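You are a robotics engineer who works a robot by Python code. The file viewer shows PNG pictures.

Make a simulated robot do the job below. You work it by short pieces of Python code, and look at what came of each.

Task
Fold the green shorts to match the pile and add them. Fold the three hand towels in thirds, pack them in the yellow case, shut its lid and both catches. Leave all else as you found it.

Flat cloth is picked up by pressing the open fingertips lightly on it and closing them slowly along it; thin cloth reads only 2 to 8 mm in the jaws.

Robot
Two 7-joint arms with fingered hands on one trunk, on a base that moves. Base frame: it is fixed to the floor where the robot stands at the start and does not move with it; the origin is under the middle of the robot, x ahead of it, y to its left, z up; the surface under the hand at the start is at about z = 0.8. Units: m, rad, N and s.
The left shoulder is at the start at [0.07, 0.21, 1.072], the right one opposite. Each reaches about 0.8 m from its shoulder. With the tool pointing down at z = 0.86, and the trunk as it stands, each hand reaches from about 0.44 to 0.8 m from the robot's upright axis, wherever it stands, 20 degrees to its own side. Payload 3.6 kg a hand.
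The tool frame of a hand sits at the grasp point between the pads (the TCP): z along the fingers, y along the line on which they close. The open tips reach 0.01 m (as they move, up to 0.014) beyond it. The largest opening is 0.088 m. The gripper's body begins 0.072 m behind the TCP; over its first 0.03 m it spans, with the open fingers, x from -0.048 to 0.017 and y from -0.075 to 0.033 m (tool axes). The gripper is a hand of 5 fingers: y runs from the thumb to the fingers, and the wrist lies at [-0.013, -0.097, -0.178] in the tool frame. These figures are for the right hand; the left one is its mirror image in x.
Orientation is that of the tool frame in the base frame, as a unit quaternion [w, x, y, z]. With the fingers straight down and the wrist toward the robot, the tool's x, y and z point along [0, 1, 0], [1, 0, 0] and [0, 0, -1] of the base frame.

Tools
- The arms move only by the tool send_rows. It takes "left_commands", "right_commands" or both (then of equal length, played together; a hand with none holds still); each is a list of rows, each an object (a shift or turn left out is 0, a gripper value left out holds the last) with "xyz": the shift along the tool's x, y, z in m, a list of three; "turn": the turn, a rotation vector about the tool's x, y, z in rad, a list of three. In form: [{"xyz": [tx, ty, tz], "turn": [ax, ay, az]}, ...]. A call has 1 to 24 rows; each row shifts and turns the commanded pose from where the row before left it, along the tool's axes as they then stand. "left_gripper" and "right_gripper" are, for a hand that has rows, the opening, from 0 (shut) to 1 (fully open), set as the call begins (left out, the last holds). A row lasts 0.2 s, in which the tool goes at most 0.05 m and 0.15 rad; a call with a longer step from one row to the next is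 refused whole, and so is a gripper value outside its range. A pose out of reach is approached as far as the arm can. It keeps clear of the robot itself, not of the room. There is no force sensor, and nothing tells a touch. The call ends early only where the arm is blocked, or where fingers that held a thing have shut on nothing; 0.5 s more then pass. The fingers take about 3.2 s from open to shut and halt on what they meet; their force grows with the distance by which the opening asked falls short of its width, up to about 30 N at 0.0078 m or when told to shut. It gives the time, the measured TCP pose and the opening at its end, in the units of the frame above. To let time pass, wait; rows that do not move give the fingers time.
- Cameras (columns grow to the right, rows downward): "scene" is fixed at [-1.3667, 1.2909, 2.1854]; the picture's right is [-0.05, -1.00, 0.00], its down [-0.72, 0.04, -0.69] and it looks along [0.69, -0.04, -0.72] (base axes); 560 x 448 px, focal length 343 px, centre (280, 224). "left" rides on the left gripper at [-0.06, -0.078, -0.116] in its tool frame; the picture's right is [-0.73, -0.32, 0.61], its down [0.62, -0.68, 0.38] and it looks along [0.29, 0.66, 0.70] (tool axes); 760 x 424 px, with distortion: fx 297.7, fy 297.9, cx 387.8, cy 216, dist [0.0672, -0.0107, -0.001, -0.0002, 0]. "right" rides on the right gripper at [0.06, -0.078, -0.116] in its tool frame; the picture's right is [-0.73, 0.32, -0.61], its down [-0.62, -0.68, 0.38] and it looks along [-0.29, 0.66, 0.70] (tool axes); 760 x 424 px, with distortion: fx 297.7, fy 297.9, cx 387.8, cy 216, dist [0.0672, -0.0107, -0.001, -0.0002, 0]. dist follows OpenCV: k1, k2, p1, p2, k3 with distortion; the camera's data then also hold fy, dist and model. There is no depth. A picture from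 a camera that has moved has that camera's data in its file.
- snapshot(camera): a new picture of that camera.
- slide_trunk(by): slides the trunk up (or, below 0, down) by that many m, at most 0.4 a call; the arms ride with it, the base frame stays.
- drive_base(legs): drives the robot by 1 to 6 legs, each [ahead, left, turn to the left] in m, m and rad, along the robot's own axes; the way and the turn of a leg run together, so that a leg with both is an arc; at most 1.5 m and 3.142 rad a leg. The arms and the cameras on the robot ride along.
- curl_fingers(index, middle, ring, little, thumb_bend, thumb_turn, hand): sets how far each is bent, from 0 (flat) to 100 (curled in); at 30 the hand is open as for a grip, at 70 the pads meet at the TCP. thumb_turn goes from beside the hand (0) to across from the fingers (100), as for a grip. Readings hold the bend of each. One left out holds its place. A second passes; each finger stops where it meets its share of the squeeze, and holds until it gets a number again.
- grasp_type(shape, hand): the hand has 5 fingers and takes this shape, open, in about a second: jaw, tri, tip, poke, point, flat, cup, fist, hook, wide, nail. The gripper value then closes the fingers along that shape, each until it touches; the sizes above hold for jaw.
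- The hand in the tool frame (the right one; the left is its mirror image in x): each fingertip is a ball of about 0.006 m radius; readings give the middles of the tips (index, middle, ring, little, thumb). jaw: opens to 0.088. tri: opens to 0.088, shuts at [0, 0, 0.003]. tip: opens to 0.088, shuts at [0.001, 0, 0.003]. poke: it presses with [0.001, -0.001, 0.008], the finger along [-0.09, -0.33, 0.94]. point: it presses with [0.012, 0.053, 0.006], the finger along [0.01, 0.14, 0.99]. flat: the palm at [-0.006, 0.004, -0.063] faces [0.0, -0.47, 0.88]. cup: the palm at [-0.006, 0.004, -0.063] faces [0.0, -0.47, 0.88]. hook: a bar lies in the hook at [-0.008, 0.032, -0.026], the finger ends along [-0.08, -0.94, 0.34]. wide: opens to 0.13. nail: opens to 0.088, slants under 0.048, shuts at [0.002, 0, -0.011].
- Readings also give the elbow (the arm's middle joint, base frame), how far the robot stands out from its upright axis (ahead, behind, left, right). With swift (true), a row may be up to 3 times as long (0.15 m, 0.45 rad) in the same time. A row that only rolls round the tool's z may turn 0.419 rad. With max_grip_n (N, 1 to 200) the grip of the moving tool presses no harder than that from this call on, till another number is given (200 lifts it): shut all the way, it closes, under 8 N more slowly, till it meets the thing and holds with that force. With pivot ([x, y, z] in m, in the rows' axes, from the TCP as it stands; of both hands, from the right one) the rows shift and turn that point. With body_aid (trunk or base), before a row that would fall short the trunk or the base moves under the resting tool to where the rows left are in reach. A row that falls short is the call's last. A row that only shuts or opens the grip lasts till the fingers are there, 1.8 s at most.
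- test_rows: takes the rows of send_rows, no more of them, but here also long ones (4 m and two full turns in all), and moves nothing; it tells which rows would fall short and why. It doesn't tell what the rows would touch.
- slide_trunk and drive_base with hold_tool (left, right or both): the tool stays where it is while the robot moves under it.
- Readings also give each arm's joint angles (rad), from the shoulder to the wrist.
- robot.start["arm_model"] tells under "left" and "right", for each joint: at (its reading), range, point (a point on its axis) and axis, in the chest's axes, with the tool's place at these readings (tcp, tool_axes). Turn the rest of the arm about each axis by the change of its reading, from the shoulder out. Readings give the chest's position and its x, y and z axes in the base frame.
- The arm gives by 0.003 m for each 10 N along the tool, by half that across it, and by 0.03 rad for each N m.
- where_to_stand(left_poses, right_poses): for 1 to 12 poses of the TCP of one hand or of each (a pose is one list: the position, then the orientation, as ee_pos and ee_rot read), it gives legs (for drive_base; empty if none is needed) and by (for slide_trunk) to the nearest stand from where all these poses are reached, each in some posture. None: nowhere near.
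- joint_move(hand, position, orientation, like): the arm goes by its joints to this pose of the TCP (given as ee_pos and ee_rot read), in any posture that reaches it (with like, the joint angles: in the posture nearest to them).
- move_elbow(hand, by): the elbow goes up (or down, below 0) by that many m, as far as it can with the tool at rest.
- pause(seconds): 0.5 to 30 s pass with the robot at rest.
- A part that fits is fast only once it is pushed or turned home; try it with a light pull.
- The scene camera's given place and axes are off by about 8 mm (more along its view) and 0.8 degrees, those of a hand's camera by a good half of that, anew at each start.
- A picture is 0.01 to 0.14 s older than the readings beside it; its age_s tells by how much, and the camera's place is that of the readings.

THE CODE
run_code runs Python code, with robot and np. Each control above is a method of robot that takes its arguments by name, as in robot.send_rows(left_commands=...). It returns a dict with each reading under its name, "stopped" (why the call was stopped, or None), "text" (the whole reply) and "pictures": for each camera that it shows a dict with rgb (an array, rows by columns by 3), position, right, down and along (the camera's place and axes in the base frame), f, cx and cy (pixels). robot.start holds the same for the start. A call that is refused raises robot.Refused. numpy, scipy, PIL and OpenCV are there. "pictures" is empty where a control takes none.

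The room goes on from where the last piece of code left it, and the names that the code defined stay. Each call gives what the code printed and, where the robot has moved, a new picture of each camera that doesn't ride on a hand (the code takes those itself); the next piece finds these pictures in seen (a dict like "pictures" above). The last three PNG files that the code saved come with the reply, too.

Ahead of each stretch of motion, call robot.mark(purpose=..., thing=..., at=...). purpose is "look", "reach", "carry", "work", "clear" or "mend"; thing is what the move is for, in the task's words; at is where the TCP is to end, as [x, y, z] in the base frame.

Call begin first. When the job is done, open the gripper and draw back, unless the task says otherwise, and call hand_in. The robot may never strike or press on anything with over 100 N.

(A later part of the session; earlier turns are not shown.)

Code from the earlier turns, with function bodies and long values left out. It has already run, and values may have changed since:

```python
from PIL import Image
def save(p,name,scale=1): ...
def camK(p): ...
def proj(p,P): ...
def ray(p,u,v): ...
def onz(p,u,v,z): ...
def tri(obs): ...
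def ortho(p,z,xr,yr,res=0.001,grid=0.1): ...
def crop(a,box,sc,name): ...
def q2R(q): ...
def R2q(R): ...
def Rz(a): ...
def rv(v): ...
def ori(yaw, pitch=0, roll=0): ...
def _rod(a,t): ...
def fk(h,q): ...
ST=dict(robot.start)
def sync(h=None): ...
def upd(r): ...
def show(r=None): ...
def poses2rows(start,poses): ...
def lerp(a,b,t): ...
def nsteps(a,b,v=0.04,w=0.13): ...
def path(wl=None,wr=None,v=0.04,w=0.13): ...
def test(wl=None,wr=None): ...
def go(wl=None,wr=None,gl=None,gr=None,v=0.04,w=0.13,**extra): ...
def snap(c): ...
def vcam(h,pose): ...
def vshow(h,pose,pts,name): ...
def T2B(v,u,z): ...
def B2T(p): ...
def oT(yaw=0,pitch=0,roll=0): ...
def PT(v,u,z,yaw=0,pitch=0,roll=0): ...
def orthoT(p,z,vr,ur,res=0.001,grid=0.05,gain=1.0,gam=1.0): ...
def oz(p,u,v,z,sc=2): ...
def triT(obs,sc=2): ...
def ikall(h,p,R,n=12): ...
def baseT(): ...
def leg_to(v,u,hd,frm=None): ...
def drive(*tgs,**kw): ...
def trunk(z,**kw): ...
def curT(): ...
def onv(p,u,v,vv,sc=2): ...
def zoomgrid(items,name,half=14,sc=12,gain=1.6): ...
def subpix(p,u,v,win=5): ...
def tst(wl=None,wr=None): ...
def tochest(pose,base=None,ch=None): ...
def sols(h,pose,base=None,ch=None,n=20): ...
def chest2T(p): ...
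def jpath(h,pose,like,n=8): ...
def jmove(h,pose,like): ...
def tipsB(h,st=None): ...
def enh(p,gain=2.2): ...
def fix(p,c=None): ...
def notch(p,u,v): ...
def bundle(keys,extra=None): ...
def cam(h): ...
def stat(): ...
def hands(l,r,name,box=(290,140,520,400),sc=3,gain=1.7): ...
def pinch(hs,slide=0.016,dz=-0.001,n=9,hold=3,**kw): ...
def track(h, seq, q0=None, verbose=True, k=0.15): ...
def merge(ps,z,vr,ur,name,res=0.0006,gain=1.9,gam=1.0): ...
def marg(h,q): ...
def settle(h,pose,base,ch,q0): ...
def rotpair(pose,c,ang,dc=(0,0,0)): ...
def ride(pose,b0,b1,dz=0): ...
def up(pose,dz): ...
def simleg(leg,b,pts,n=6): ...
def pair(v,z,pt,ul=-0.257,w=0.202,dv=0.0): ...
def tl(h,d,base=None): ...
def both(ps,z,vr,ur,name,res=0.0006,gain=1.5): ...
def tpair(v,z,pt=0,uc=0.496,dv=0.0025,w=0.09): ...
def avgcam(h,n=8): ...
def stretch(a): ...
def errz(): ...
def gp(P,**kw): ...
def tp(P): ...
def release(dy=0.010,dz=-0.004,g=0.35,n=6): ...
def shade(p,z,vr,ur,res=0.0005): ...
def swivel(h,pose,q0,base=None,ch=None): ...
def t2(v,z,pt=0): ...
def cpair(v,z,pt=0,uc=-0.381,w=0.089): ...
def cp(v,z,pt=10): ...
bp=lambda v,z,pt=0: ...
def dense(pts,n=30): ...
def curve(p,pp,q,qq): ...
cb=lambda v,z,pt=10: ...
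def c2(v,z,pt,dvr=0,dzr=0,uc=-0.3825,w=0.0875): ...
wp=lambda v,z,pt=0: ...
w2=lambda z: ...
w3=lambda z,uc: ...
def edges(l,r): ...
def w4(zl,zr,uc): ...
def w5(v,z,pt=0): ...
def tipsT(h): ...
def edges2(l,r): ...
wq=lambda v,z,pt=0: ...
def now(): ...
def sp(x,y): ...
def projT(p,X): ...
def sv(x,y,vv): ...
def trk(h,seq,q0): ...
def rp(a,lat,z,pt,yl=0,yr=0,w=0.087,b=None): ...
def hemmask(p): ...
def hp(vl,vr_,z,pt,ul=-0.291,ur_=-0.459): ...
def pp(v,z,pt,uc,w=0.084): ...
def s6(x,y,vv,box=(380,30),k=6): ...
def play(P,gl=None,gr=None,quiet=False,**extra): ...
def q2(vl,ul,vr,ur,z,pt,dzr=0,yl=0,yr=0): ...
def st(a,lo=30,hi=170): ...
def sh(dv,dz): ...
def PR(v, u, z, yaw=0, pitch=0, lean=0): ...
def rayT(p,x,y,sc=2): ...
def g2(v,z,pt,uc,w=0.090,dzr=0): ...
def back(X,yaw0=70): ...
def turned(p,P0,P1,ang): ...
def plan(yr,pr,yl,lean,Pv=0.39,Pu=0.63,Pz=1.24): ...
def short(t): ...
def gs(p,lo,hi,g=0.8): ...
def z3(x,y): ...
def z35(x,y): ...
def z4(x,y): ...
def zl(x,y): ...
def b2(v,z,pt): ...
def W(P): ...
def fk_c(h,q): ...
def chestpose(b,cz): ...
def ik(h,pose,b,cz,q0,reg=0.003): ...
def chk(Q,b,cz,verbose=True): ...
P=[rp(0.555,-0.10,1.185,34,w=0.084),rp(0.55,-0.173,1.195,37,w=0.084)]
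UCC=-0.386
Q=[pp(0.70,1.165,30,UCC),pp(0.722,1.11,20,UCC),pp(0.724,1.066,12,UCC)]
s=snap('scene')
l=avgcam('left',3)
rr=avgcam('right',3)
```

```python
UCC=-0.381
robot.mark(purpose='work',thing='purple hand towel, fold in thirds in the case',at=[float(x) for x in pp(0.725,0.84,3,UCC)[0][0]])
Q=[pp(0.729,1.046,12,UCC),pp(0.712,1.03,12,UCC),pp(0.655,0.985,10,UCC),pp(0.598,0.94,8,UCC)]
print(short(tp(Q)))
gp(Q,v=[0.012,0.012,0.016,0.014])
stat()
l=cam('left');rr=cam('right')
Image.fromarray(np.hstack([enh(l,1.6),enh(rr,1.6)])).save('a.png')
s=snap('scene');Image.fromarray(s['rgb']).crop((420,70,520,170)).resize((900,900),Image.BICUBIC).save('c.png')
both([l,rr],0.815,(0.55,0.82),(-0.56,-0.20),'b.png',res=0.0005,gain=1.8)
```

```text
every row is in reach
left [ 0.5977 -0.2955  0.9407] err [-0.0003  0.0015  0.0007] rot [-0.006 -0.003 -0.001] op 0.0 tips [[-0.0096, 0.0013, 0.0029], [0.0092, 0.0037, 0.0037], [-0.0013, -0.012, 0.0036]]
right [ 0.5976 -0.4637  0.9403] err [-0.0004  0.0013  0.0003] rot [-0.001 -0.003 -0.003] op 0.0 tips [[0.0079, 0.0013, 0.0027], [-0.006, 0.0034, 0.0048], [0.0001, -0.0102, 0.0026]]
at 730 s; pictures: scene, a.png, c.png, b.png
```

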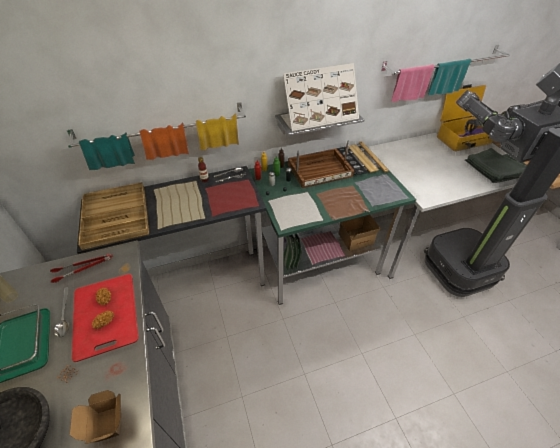

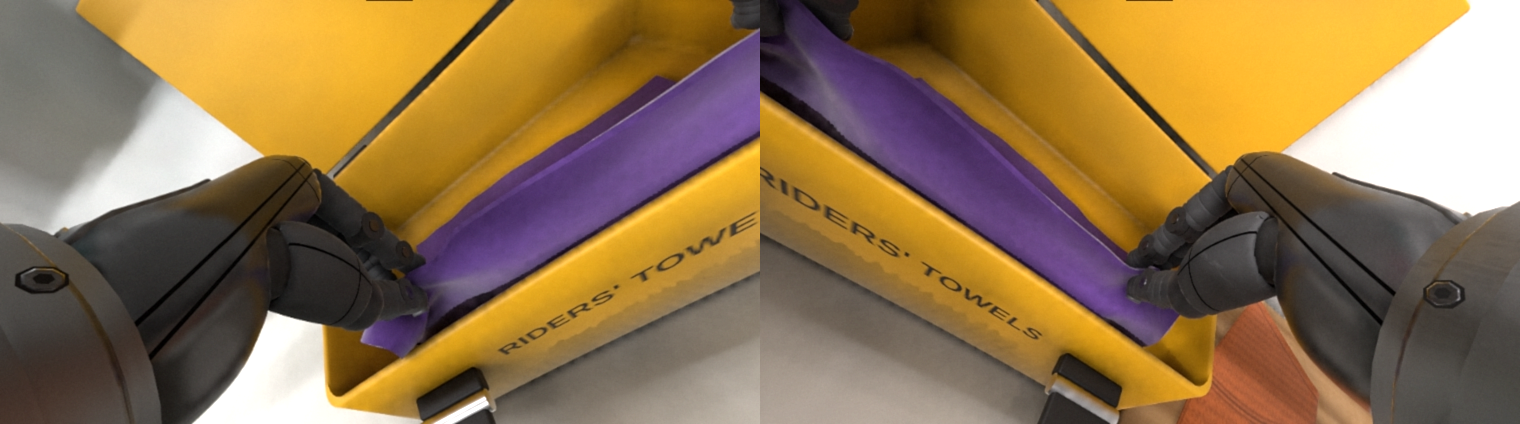

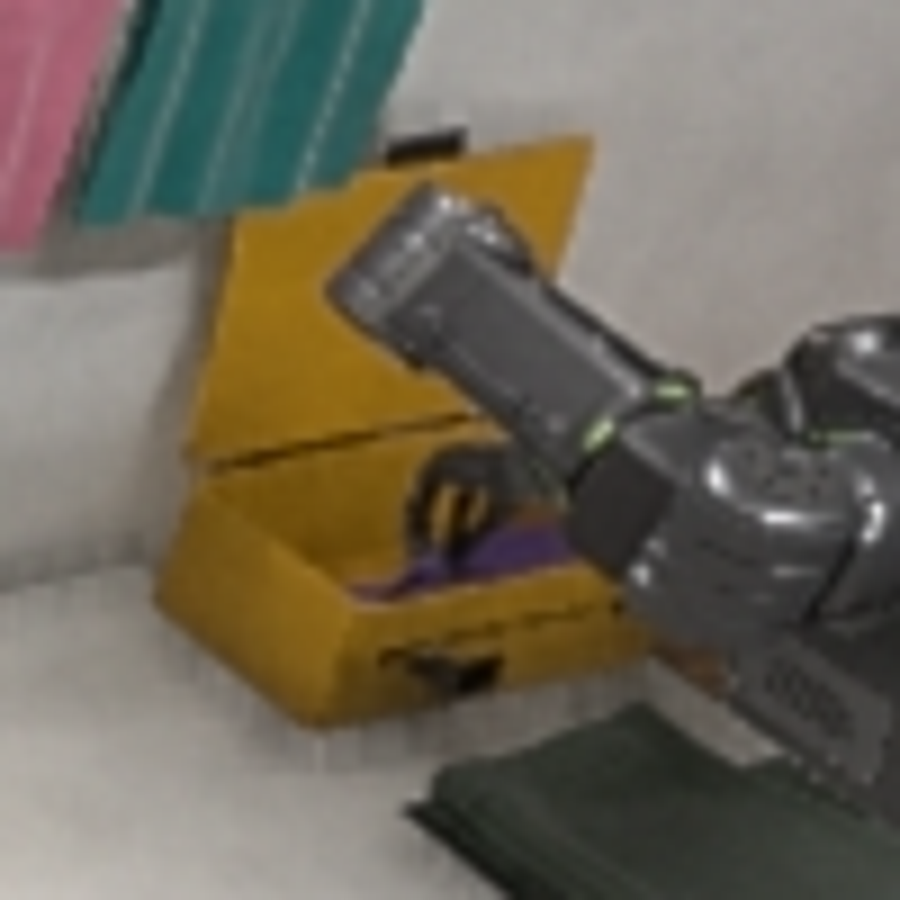

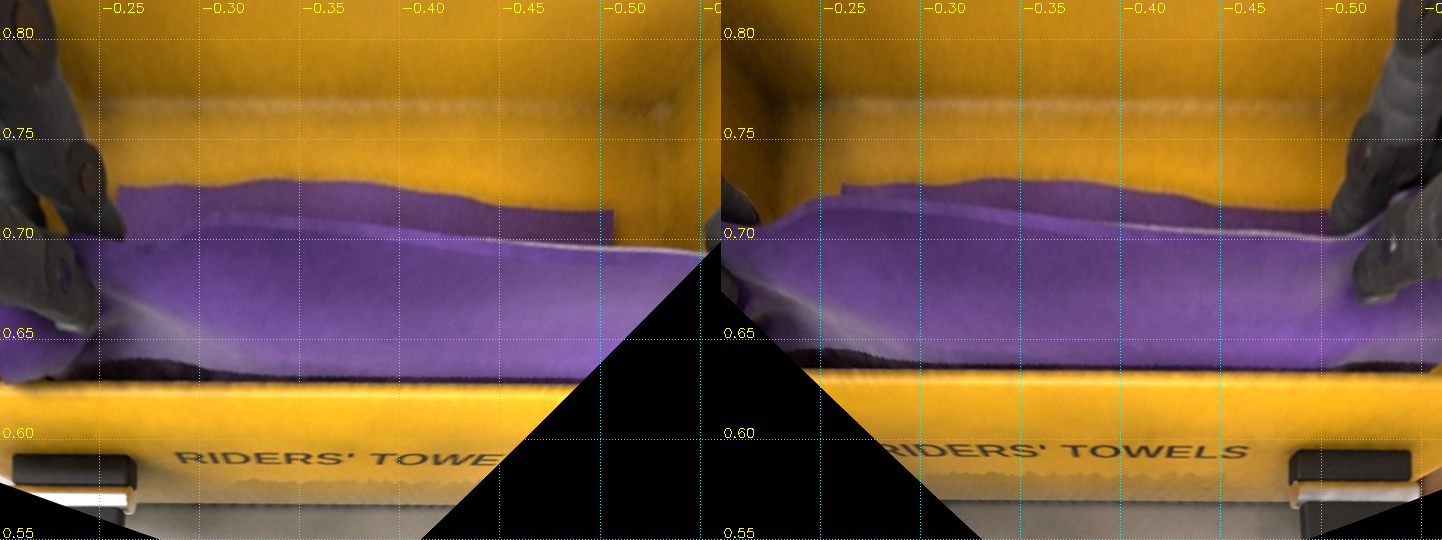

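```python
Q=[pp(0.625,0.933,7,UCC),pp(0.678,0.902,5,UCC),pp(0.71,0.868,3,UCC),pp(0.724,0.843,3,UCC)]
print(short(tp(Q)))
gp(Q,v=[0.014,0.015,0.014,0.01])
stat()
l=cam('left');rr=cam('right')
Image.fromarray(np.hstack([enh(l,1.6),enh(rr,1.6)])).save('a.png')
both([l,rr],0.825,(0.55,0.82),(-0.56,-0.20),'b.png',res=0.0005,gain=1.8)
```

```text
every row is in reach
left [ 0.7243 -0.2954  0.8439] err [0.0003 0.0016 0.0009] rot [ 0.    -0.006  0.002] op 0.0 tips [[-0.0096, 0.0013, 0.0029], [0.0084, 0.0031, 0.0048], [-0.0013, -0.012, 0.0036]]
right [ 0.724 -0.463  0.844] err [-0.     0.002  0.001] rot [-0.004  0.002 -0.   ] op 0.0 tips [[0.0079, 0.0013, 0.0027], [-0.006, 0.0034, 0.0048], [0.0001, -0.0102, 0.0026]]
at 733 s; pictures: scene, a.png, b.png
```

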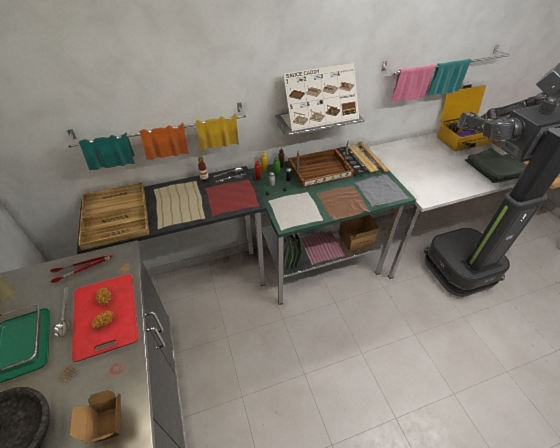

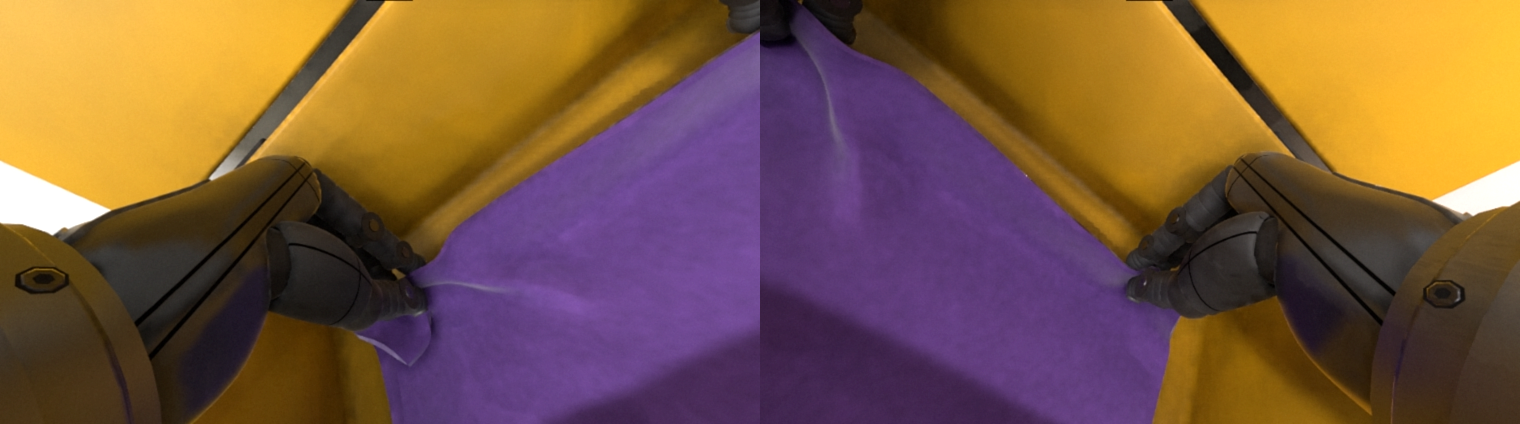

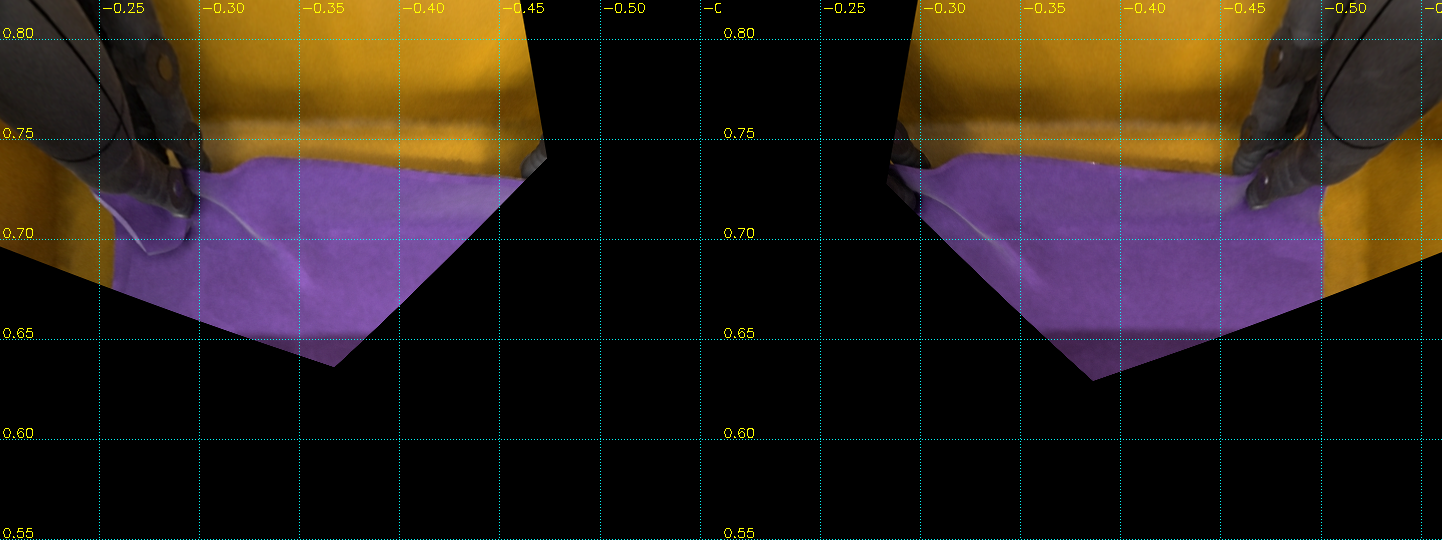

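```python
robot.mark(purpose='clear',thing='purple hand towel',at=[float(x) for x in pp(0.66,1.0,10,UCC)[0][0]])
gp([pp(0.728,0.846,4,UCC)],v=0.0008,gl=0.3,gr=0.3)
stat()
l0=cam('left');r0=cam('right')
Q=[pp(0.728,0.89,5,UCC),pp(0.64,1.0,4,UCC)]
print(short(tp(Q)))
gp(Q,v=[0.015,0.03])
l=avgcam('left',2);rr=avgcam('right',2)
Image.fromarray(np.vstack([np.hstack([enh(l0,1.6),enh(r0,1.6)]),np.hstack([enh(l,1.6),enh(rr,1.6)])])).save('a.png')
both([l,rr],0.825,(0.55,0.82),(-0.56,-0.20),'b.png',res=0.0005,gain=1.8)
```

```text
left [ 0.7284 -0.2956  0.8467] err [0.0004 0.0014 0.0007] rot [ 0.001 -0.001  0.002] op 0.0272 tips [[-0.005, 0.0189, 0.0032], [0.0086, 0.0197, 0.0031], [-0.0006, -0.02, 0.0017]]
right [ 0.7275 -0.4635  0.8463] err [-0.0005  0.0015  0.0003] rot [-0.001 -0.001 -0.001] op 0.0253 tips [[0.0049, 0.019, 0.0043], [-0.0085, 0.0194, 0.0025], [-0.0006, -0.0201, 0.0026]]
every row is in reach
at 737 s; pictures: scene, a.png, b.png
```

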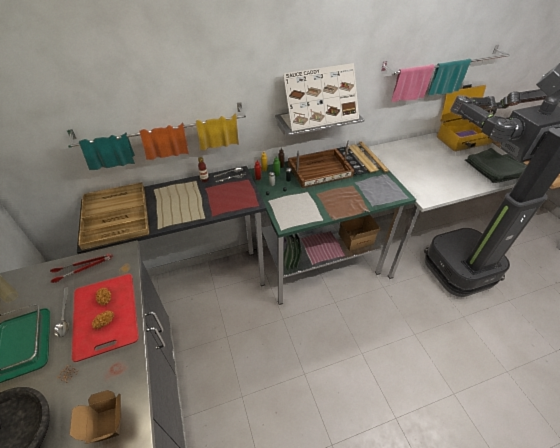

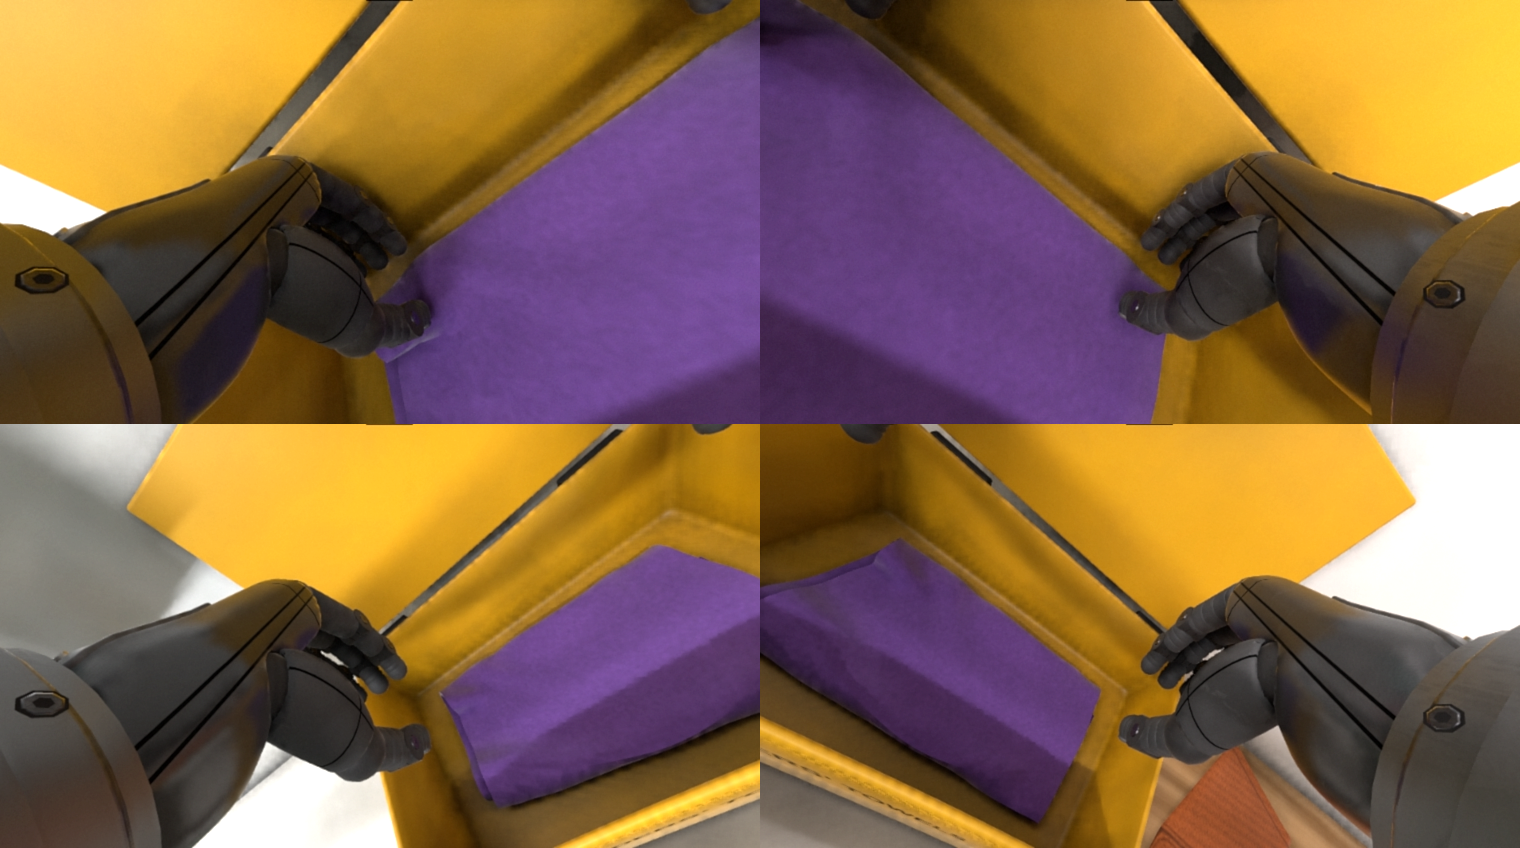

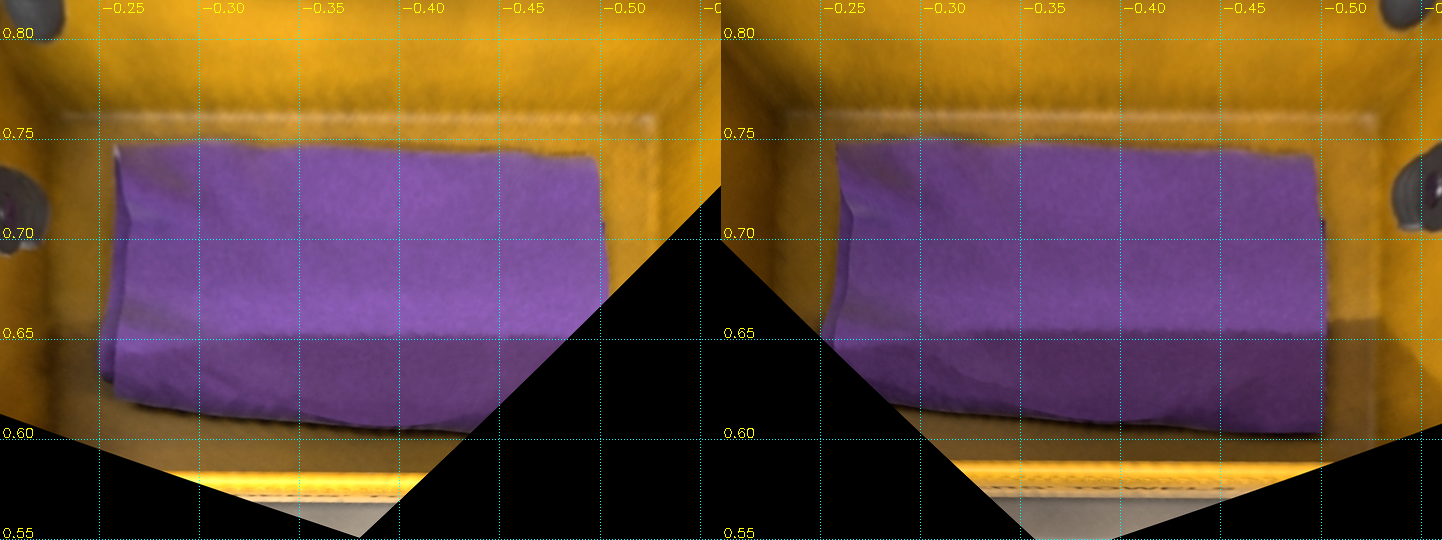

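```python
robot.mark(purpose='reach',thing='teal hand towel, its front hem',at=[float(x) for x in pp(0.715,1.209,120,-0.105)[0][0]])
drive((0.09,-0.105,0))
P=[rp(0.635,-0.04,1.0,25,w=0.086),rp(0.635,0,1.05,55,w=0.086),rp(0.62,0,1.12,95,w=0.086),rp(0.56,0,1.18,115,w=0.085)]
t=short(tp(P));print(t)
chk(P,baseT(),1.237)
print(np.round(ST['left_joint angles'],2),np.round(ST['right_joint angles'],2))
```

```text
legs [[-0.006  0.107  0.003]] now [ 0.0845 -0.1048 -0.0301] None
every row is in reach
  left 0(e1.66,w-1.14) 0(e1.81,w-1.36) 0(e1.59,w-1.39) 0(e1.66,w-1.39)
  right 0(e1.75,w-1.02) 0(e1.80,w-1.36) 0(e1.59,w-1.39) 0(e1.66,w-1.39)
[ 1.57  0.11 -1.77  1.58  0.83 -1.36  1.64] [ 1.84  1.03 -2.11  2.    0.83 -0.9   1.3 ]
at 739 s; pictures: scene
```

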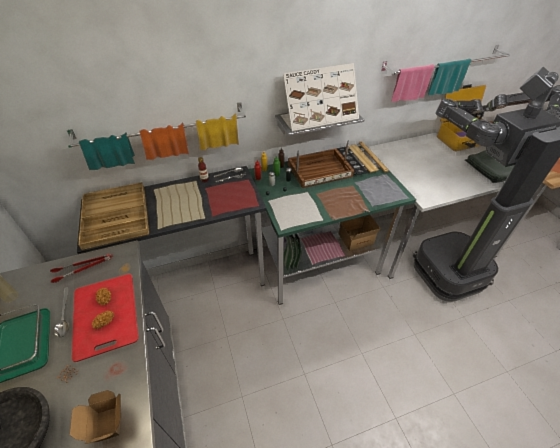

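```python
r=gp(P,v=0.03,w=0.13,gl=0.45,gr=0.45)
stat()
print(np.round(ST['left_joint angles'],2),np.round(ST['right_joint angles'],2),ST['left_elbow'],ST['right_elbow'])
l=avgcam('left',2);rr=avgcam('right',2)
Image.fromarray(np.hstack([enh(l,1.3),enh(rr,1.3)])).save('a.png')
both([l,rr],1.181,(0.62,0.84),(-0.28,0.08),'b.png',res=0.0005,gain=1.5)
```

```text
left [ 0.6453 -0.0209  1.1798] err [ 0.0008 -0.0011 -0.0002] rot [ 0.001 -0.004  0.006] op 0.0394 tips [[-0.0049, 0.025, 0.0036], [0.0082, 0.026, 0.0028], [0.0003, -0.0265, 0.0012]]
right [ 0.6444 -0.191   1.1796] err [-0.0001 -0.0012 -0.0004] rot [0.005 0.002 0.001] op 0.0384 tips [[0.0046, 0.0257, 0.0043], [-0.0094, 0.026, 0.0025], [0.0002, -0.0262, 0.0033]]
[ 0.82  0.55 -1.3   1.7  -1.78 -1.4   2.04] [ 0.83  0.53 -1.3   1.7  -1.78 -1.41  2.03] [0.289, 0.327, 1.055] [0.473, -0.336, 1.054]
at 743 s; pictures: scene, a.png, b.png
```

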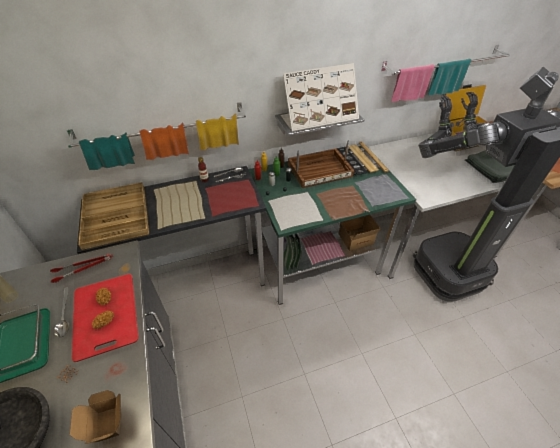

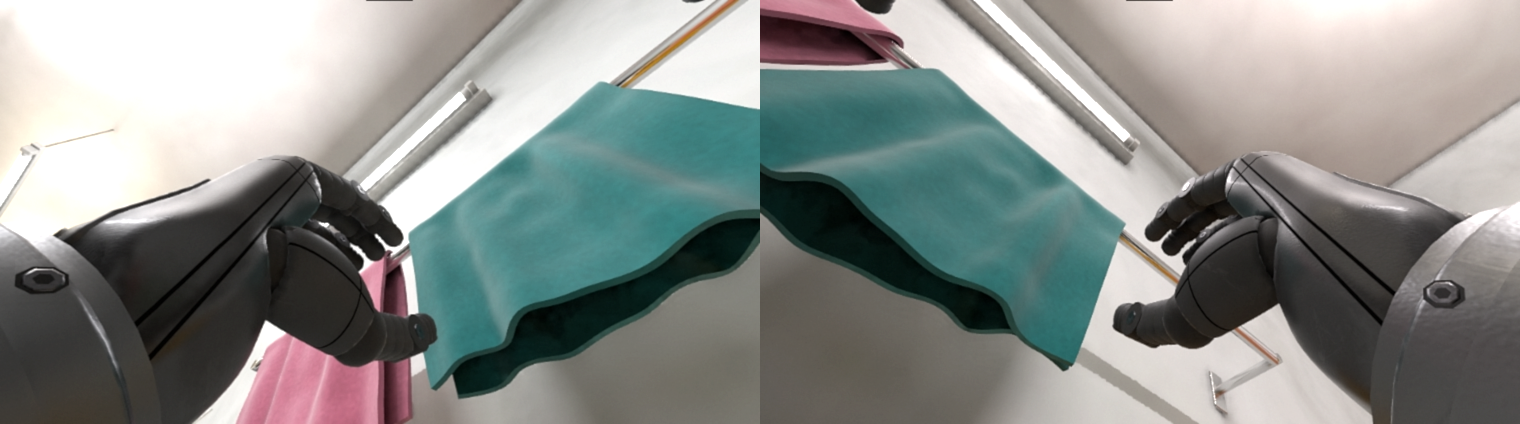

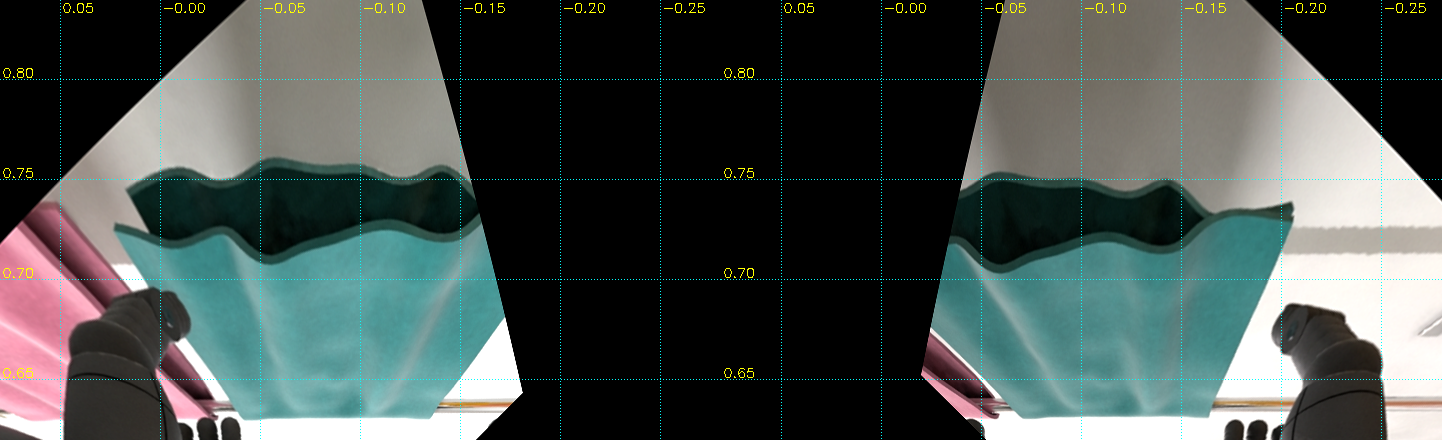

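```python
A=(PT(0.675,0.032,1.184,0,120),PT(0.69,-0.138,1.184,0,120))
B=(PT(0.68,0.032,1.184,0,120),PT(0.717,-0.138,1.185,0,120))
Cc=(PT(0.68,0.032,1.184,0,120),PT(0.717,-0.138,1.209,0,120))
Dd=(PT(0.713,-0.008,1.185,0,120),PT(0.714,-0.177,1.209,0,120))
Ee=(PT(0.713,-0.008,1.209,0,120),PT(0.714,-0.177,1.209,0,120))
print(short(tp([A,B,Cc,Dd,Ee])))
gp([A,B],v=[0.02,0.012])
stat();print(tipsT('right'))
l=cam('left');rr=cam('right')
Image.fromarray(np.hstack([enh(l,1.4),enh(rr,1.4)])).save('a.png')
both([l,rr],1.181,(0.62,0.84),(-0.28,0.08),'b.png',res=0.0005,gain=1.5)
```

```text
every row is in reach
left [0.6799 0.0304 1.184 ] err [-0.0001 -0.0016  0.    ] rot [0.001 0.003 0.001] op 0.0394 tips [[-0.0049, 0.025, 0.0036], [0.0082, 0.026, 0.0028], [0.0003, -0.0265, 0.0012]]
right [ 0.7169 -0.1389  1.1847] err [-0.0001 -0.0009 -0.0003] rot [0.003 0.001 0.001] op 0.0384 tips [[0.0046, 0.0257, 0.0043], [-0.0094, 0.026, 0.0025], [0.0002, -0.0262, 0.0033]]
[[ 0.70787656 -0.13436699  1.20313277]
 [ 0.70618841 -0.1483696   1.20249478]
 [ 0.70414171 -0.16227264  1.20107477]
 [ 0.69488941 -0.17488693  1.19794353]
 [ 0.73284204 -0.13871877  1.15761621]]
at 746 s; pictures: scene, a.png, b.png
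```

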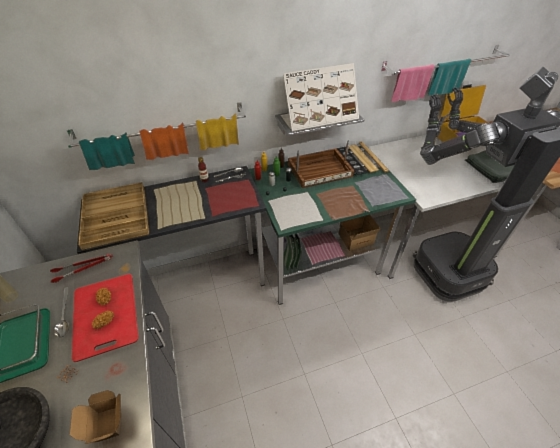

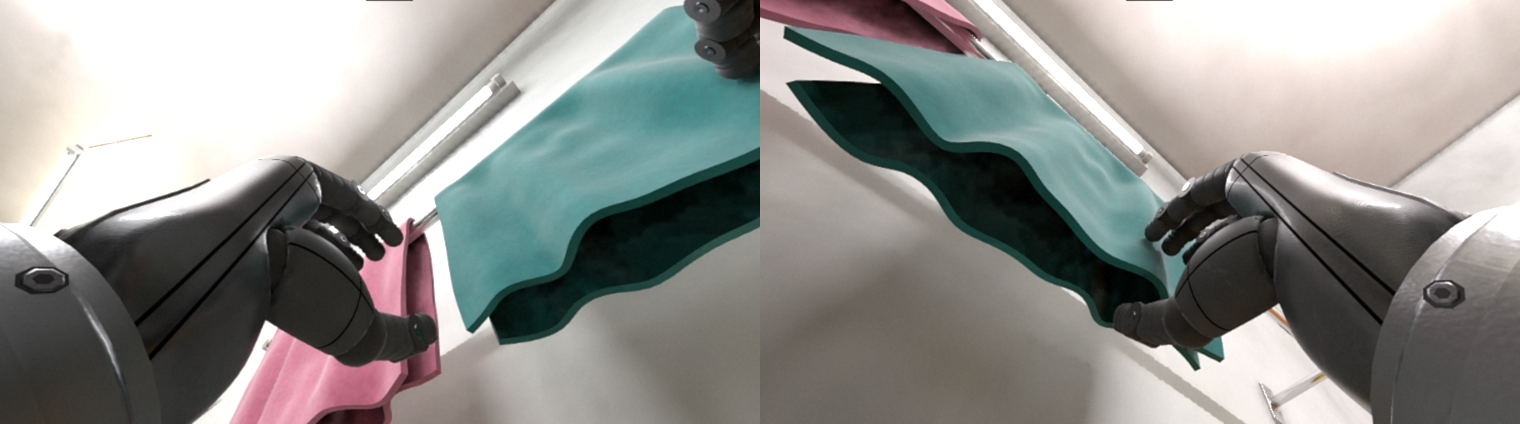

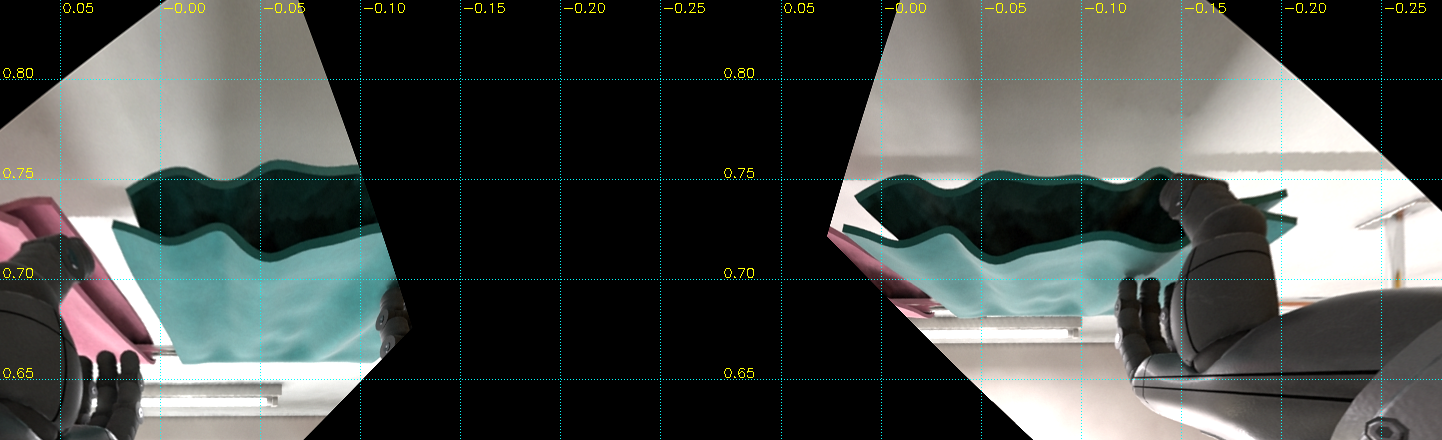

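```python
go(None,[Cc[1]],v=0.006,gr=0.24,quiet=True)
gp([Dd],v=0.008)
stat()
l=cam('left');rr=cam('right')
Image.fromarray(np.hstack([enh(l,1.4),enh(rr,1.4)])).save('a.png')
both([l,rr],1.181,(0.62,0.84),(-0.28,0.08),'b.png',res=0.0005,gain=1.5)
```

```text
STOP stopped in row 4 (right hand): the held thing left the tool; the commanded pose is now the measured one [('stopped in row 4 (right hand)', 'the held thing left the tool; the commanded pose is now the measured one')]
left [ 0.7127 -0.0089  1.1849] err [-0.0003 -0.0009 -0.0001] rot [-0.001  0.003  0.003] op 0.0394 tips [[-0.0049, 0.025, 0.0036], [0.0082, 0.026, 0.0028], [0.0003, -0.0265, 0.0012]]
right [ 0.7147 -0.1779  1.2091] err [ 0.0007 -0.0009  0.0001] rot [0.003 0.001 0.001] op 0.0211 tips [[0.0053, 0.0171, 0.0029], [-0.0089, 0.0155, 0.0025], [-0.0004, -0.0185, 0.0029]]
at 750 s; pictures: scene, a.png, b.png
```

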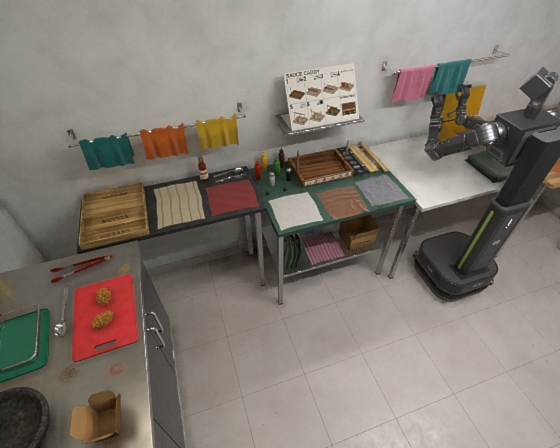

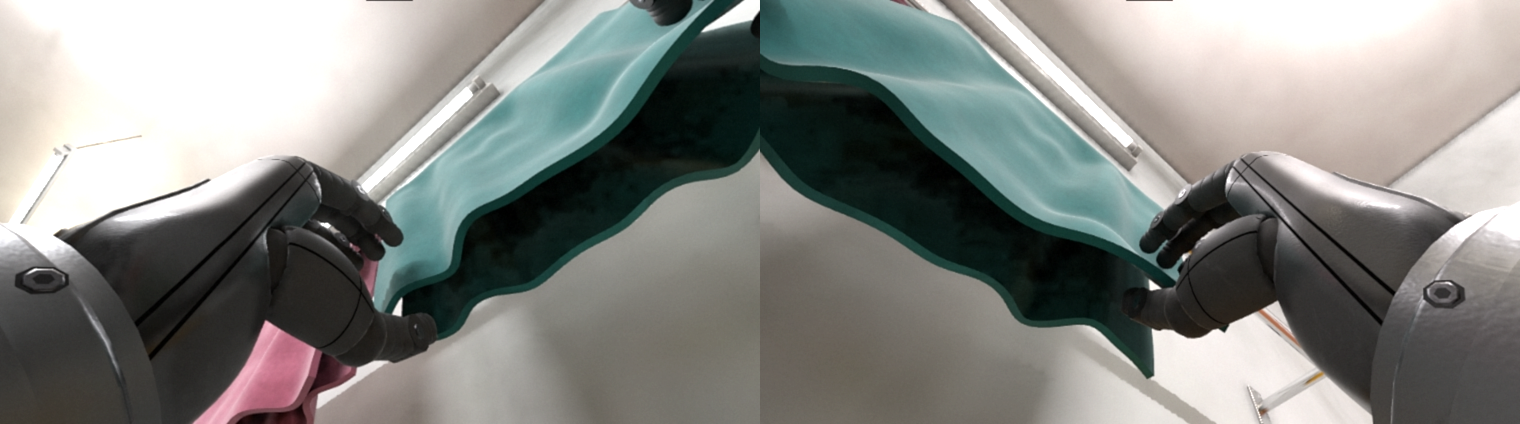

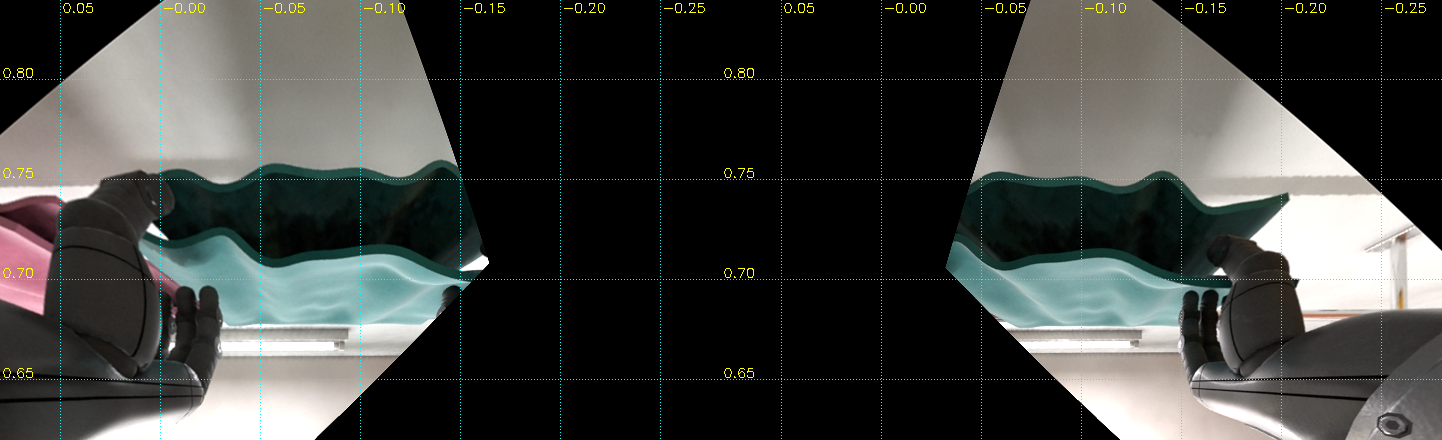

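```python
robot.mark(purpose='work',thing='teal hand towel, pinch its front hem',at=[float(x) for x in Ee[0][0]])
gp([Ee],v=0.008)
pinch(['left','right'],slide=0,dz=0,n=8,hold=2,max_grip_n=14)
stat()
l=cam('left');rr=cam('right')
Image.fromarray(np.hstack([enh(l,1.4),enh(rr,1.4)])).save('a.png')
hands(l,rr,'b.png',gain=1.5)
```

```text
left [ 0.7127 -0.0085  1.2081] err [-0.0003 -0.0005 -0.0009] rot [0.001 0.001 0.003] op 0.0 tips [[-0.0058, -0.0026, 0.0013], [0.0097, -0.0019, 0.003], [0.0011, 0.0003, 0.0007]]
right [ 0.7146 -0.1773  1.2092] err [ 0.0006 -0.0003  0.0002] rot [0.003 0.001 0.001] op 0.0 tips [[0.0066, 0.0055, 0.0044], [-0.0098, 0.0011, 0.0045], [0.001, -0.0054, 0.0035]]
at 757 s; pictures: scene, a.png, b.png
```

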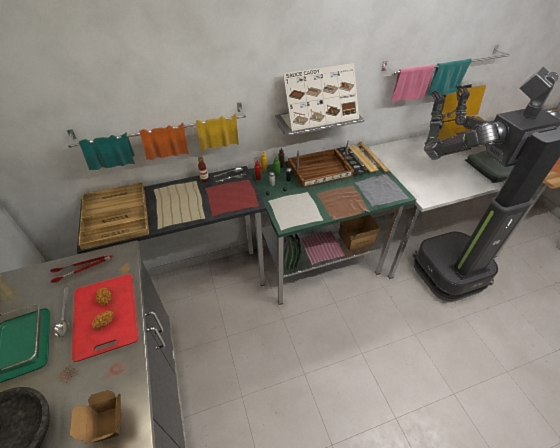

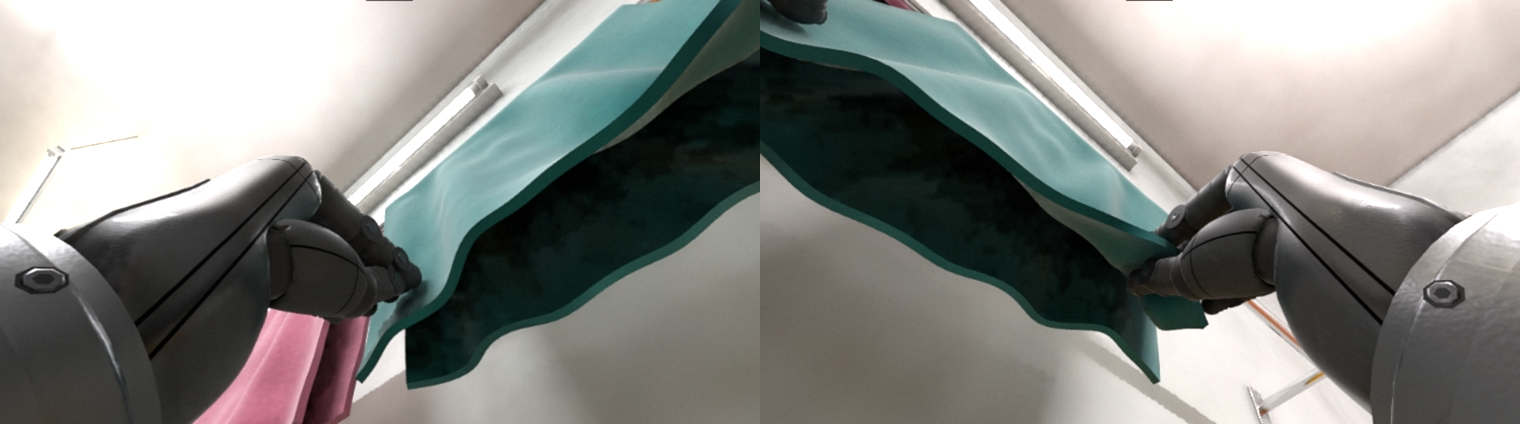

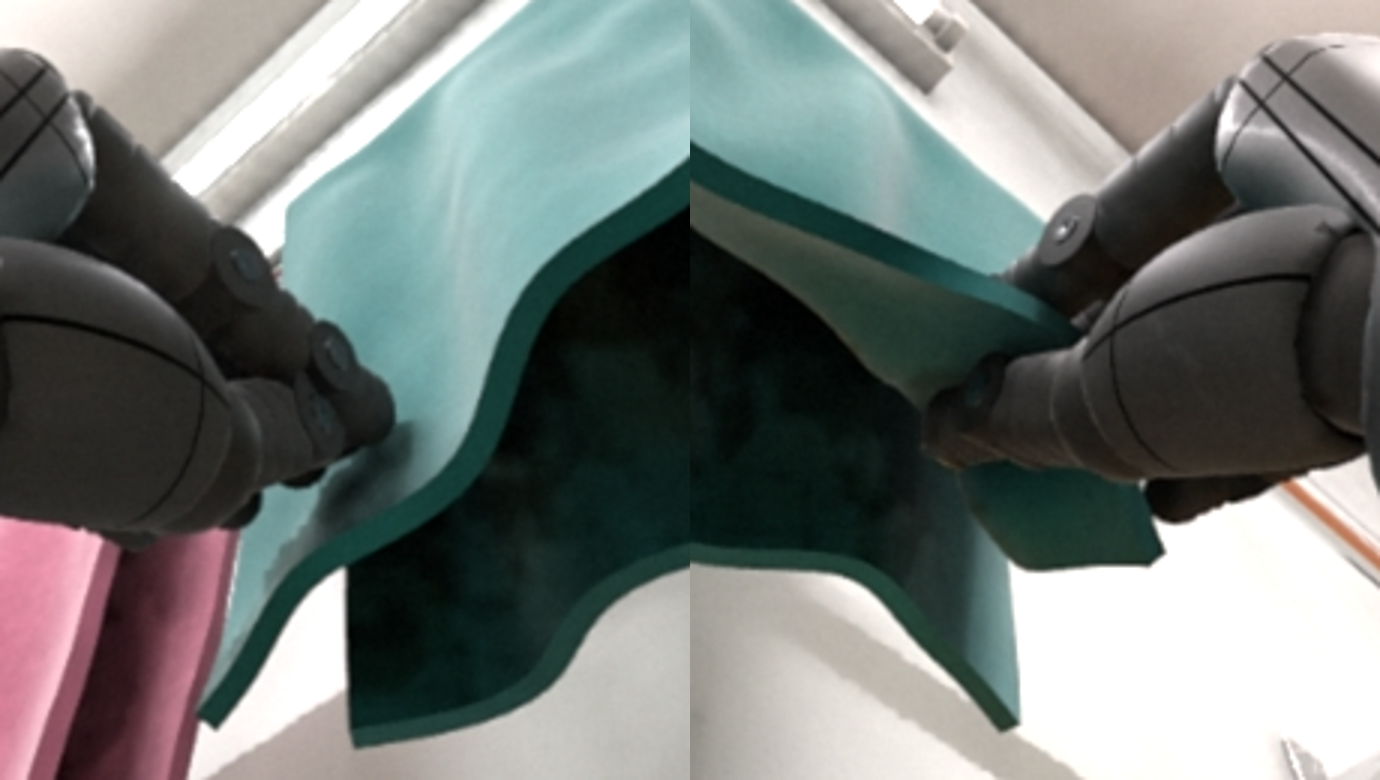

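```python
robot.mark(purpose='mend',thing='teal hand towel, regrip its front hem with the left hand',at=[float(x) for x in Ee[0][0]])
go([PT(0.70,-0.008,1.184,0,120)],None,v=0.004,gl=0.45,quiet=True)
go([PT(0.72,-0.008,1.184,0,120)],None,v=0.01,quiet=True)
stat();print(tipsT('left'))
l=cam('left');rr=cam('right')
Image.fromarray(np.hstack([enh(l,1.4),enh(rr,1.4)])).save('a.png')
both([l,rr],1.181,(0.62,0.84),(-0.28,0.08),'b.png',res=0.0005,gain=1.5)
```

```text
left [ 0.7194 -0.0091  1.1833] err [-0.0006 -0.0011 -0.0007] rot [-0.002  0.     0.001] op 0.0362 tips [[-0.0046, 0.0265, 0.004], [0.0107, 0.026, 0.0038], [-0.0002, -0.026, 0.0033]]
right [ 0.7146 -0.1774  1.2093] err [ 0.0006 -0.0004  0.0003] rot [ 0.001 -0.001  0.   ] op 0.0 tips [[0.0066, 0.0055, 0.0044], [-0.0098, 0.0011, 0.0045], [0.001, -0.0054, 0.0035]]
[[ 0.70959294 -0.01371756  1.20222238]
 [ 0.7096579   0.00158287  1.20170034]
 [ 0.70529835  0.0137796   1.20103392]
 [ 0.69651064  0.02707516  1.19664139]
 [ 0.73534505 -0.00926321  1.15647211]]
at 761 s; pictures: scene, a.png, b.png
```

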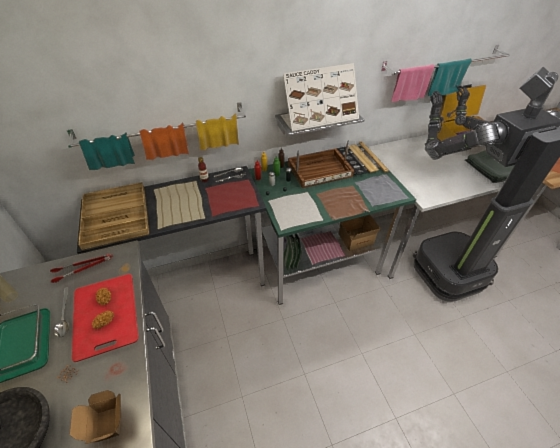

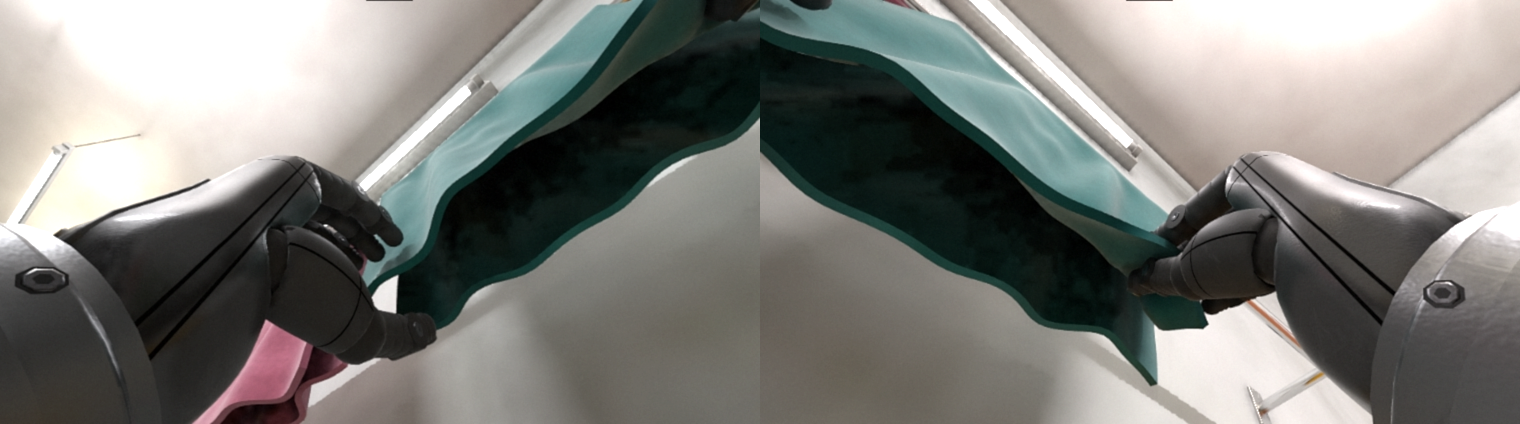

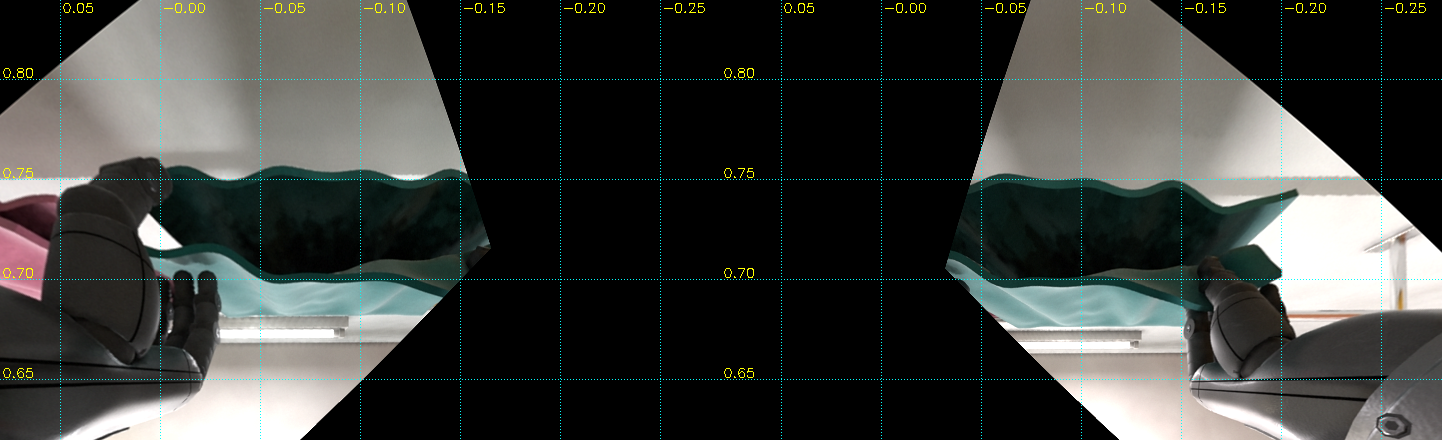

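```python
go([PT(0.72,-0.008,1.209,0,120)],None,v=0.007,quiet=True)
l=cam('left');rr=cam('right')
Image.fromarray(np.hstack([enh(l,1.4),enh(rr,1.4)])).save('a.png')
hands(l,rr,'b.png',gain=1.5)
```

```text
at 762 s; pictures: scene, a.png, b.png
```

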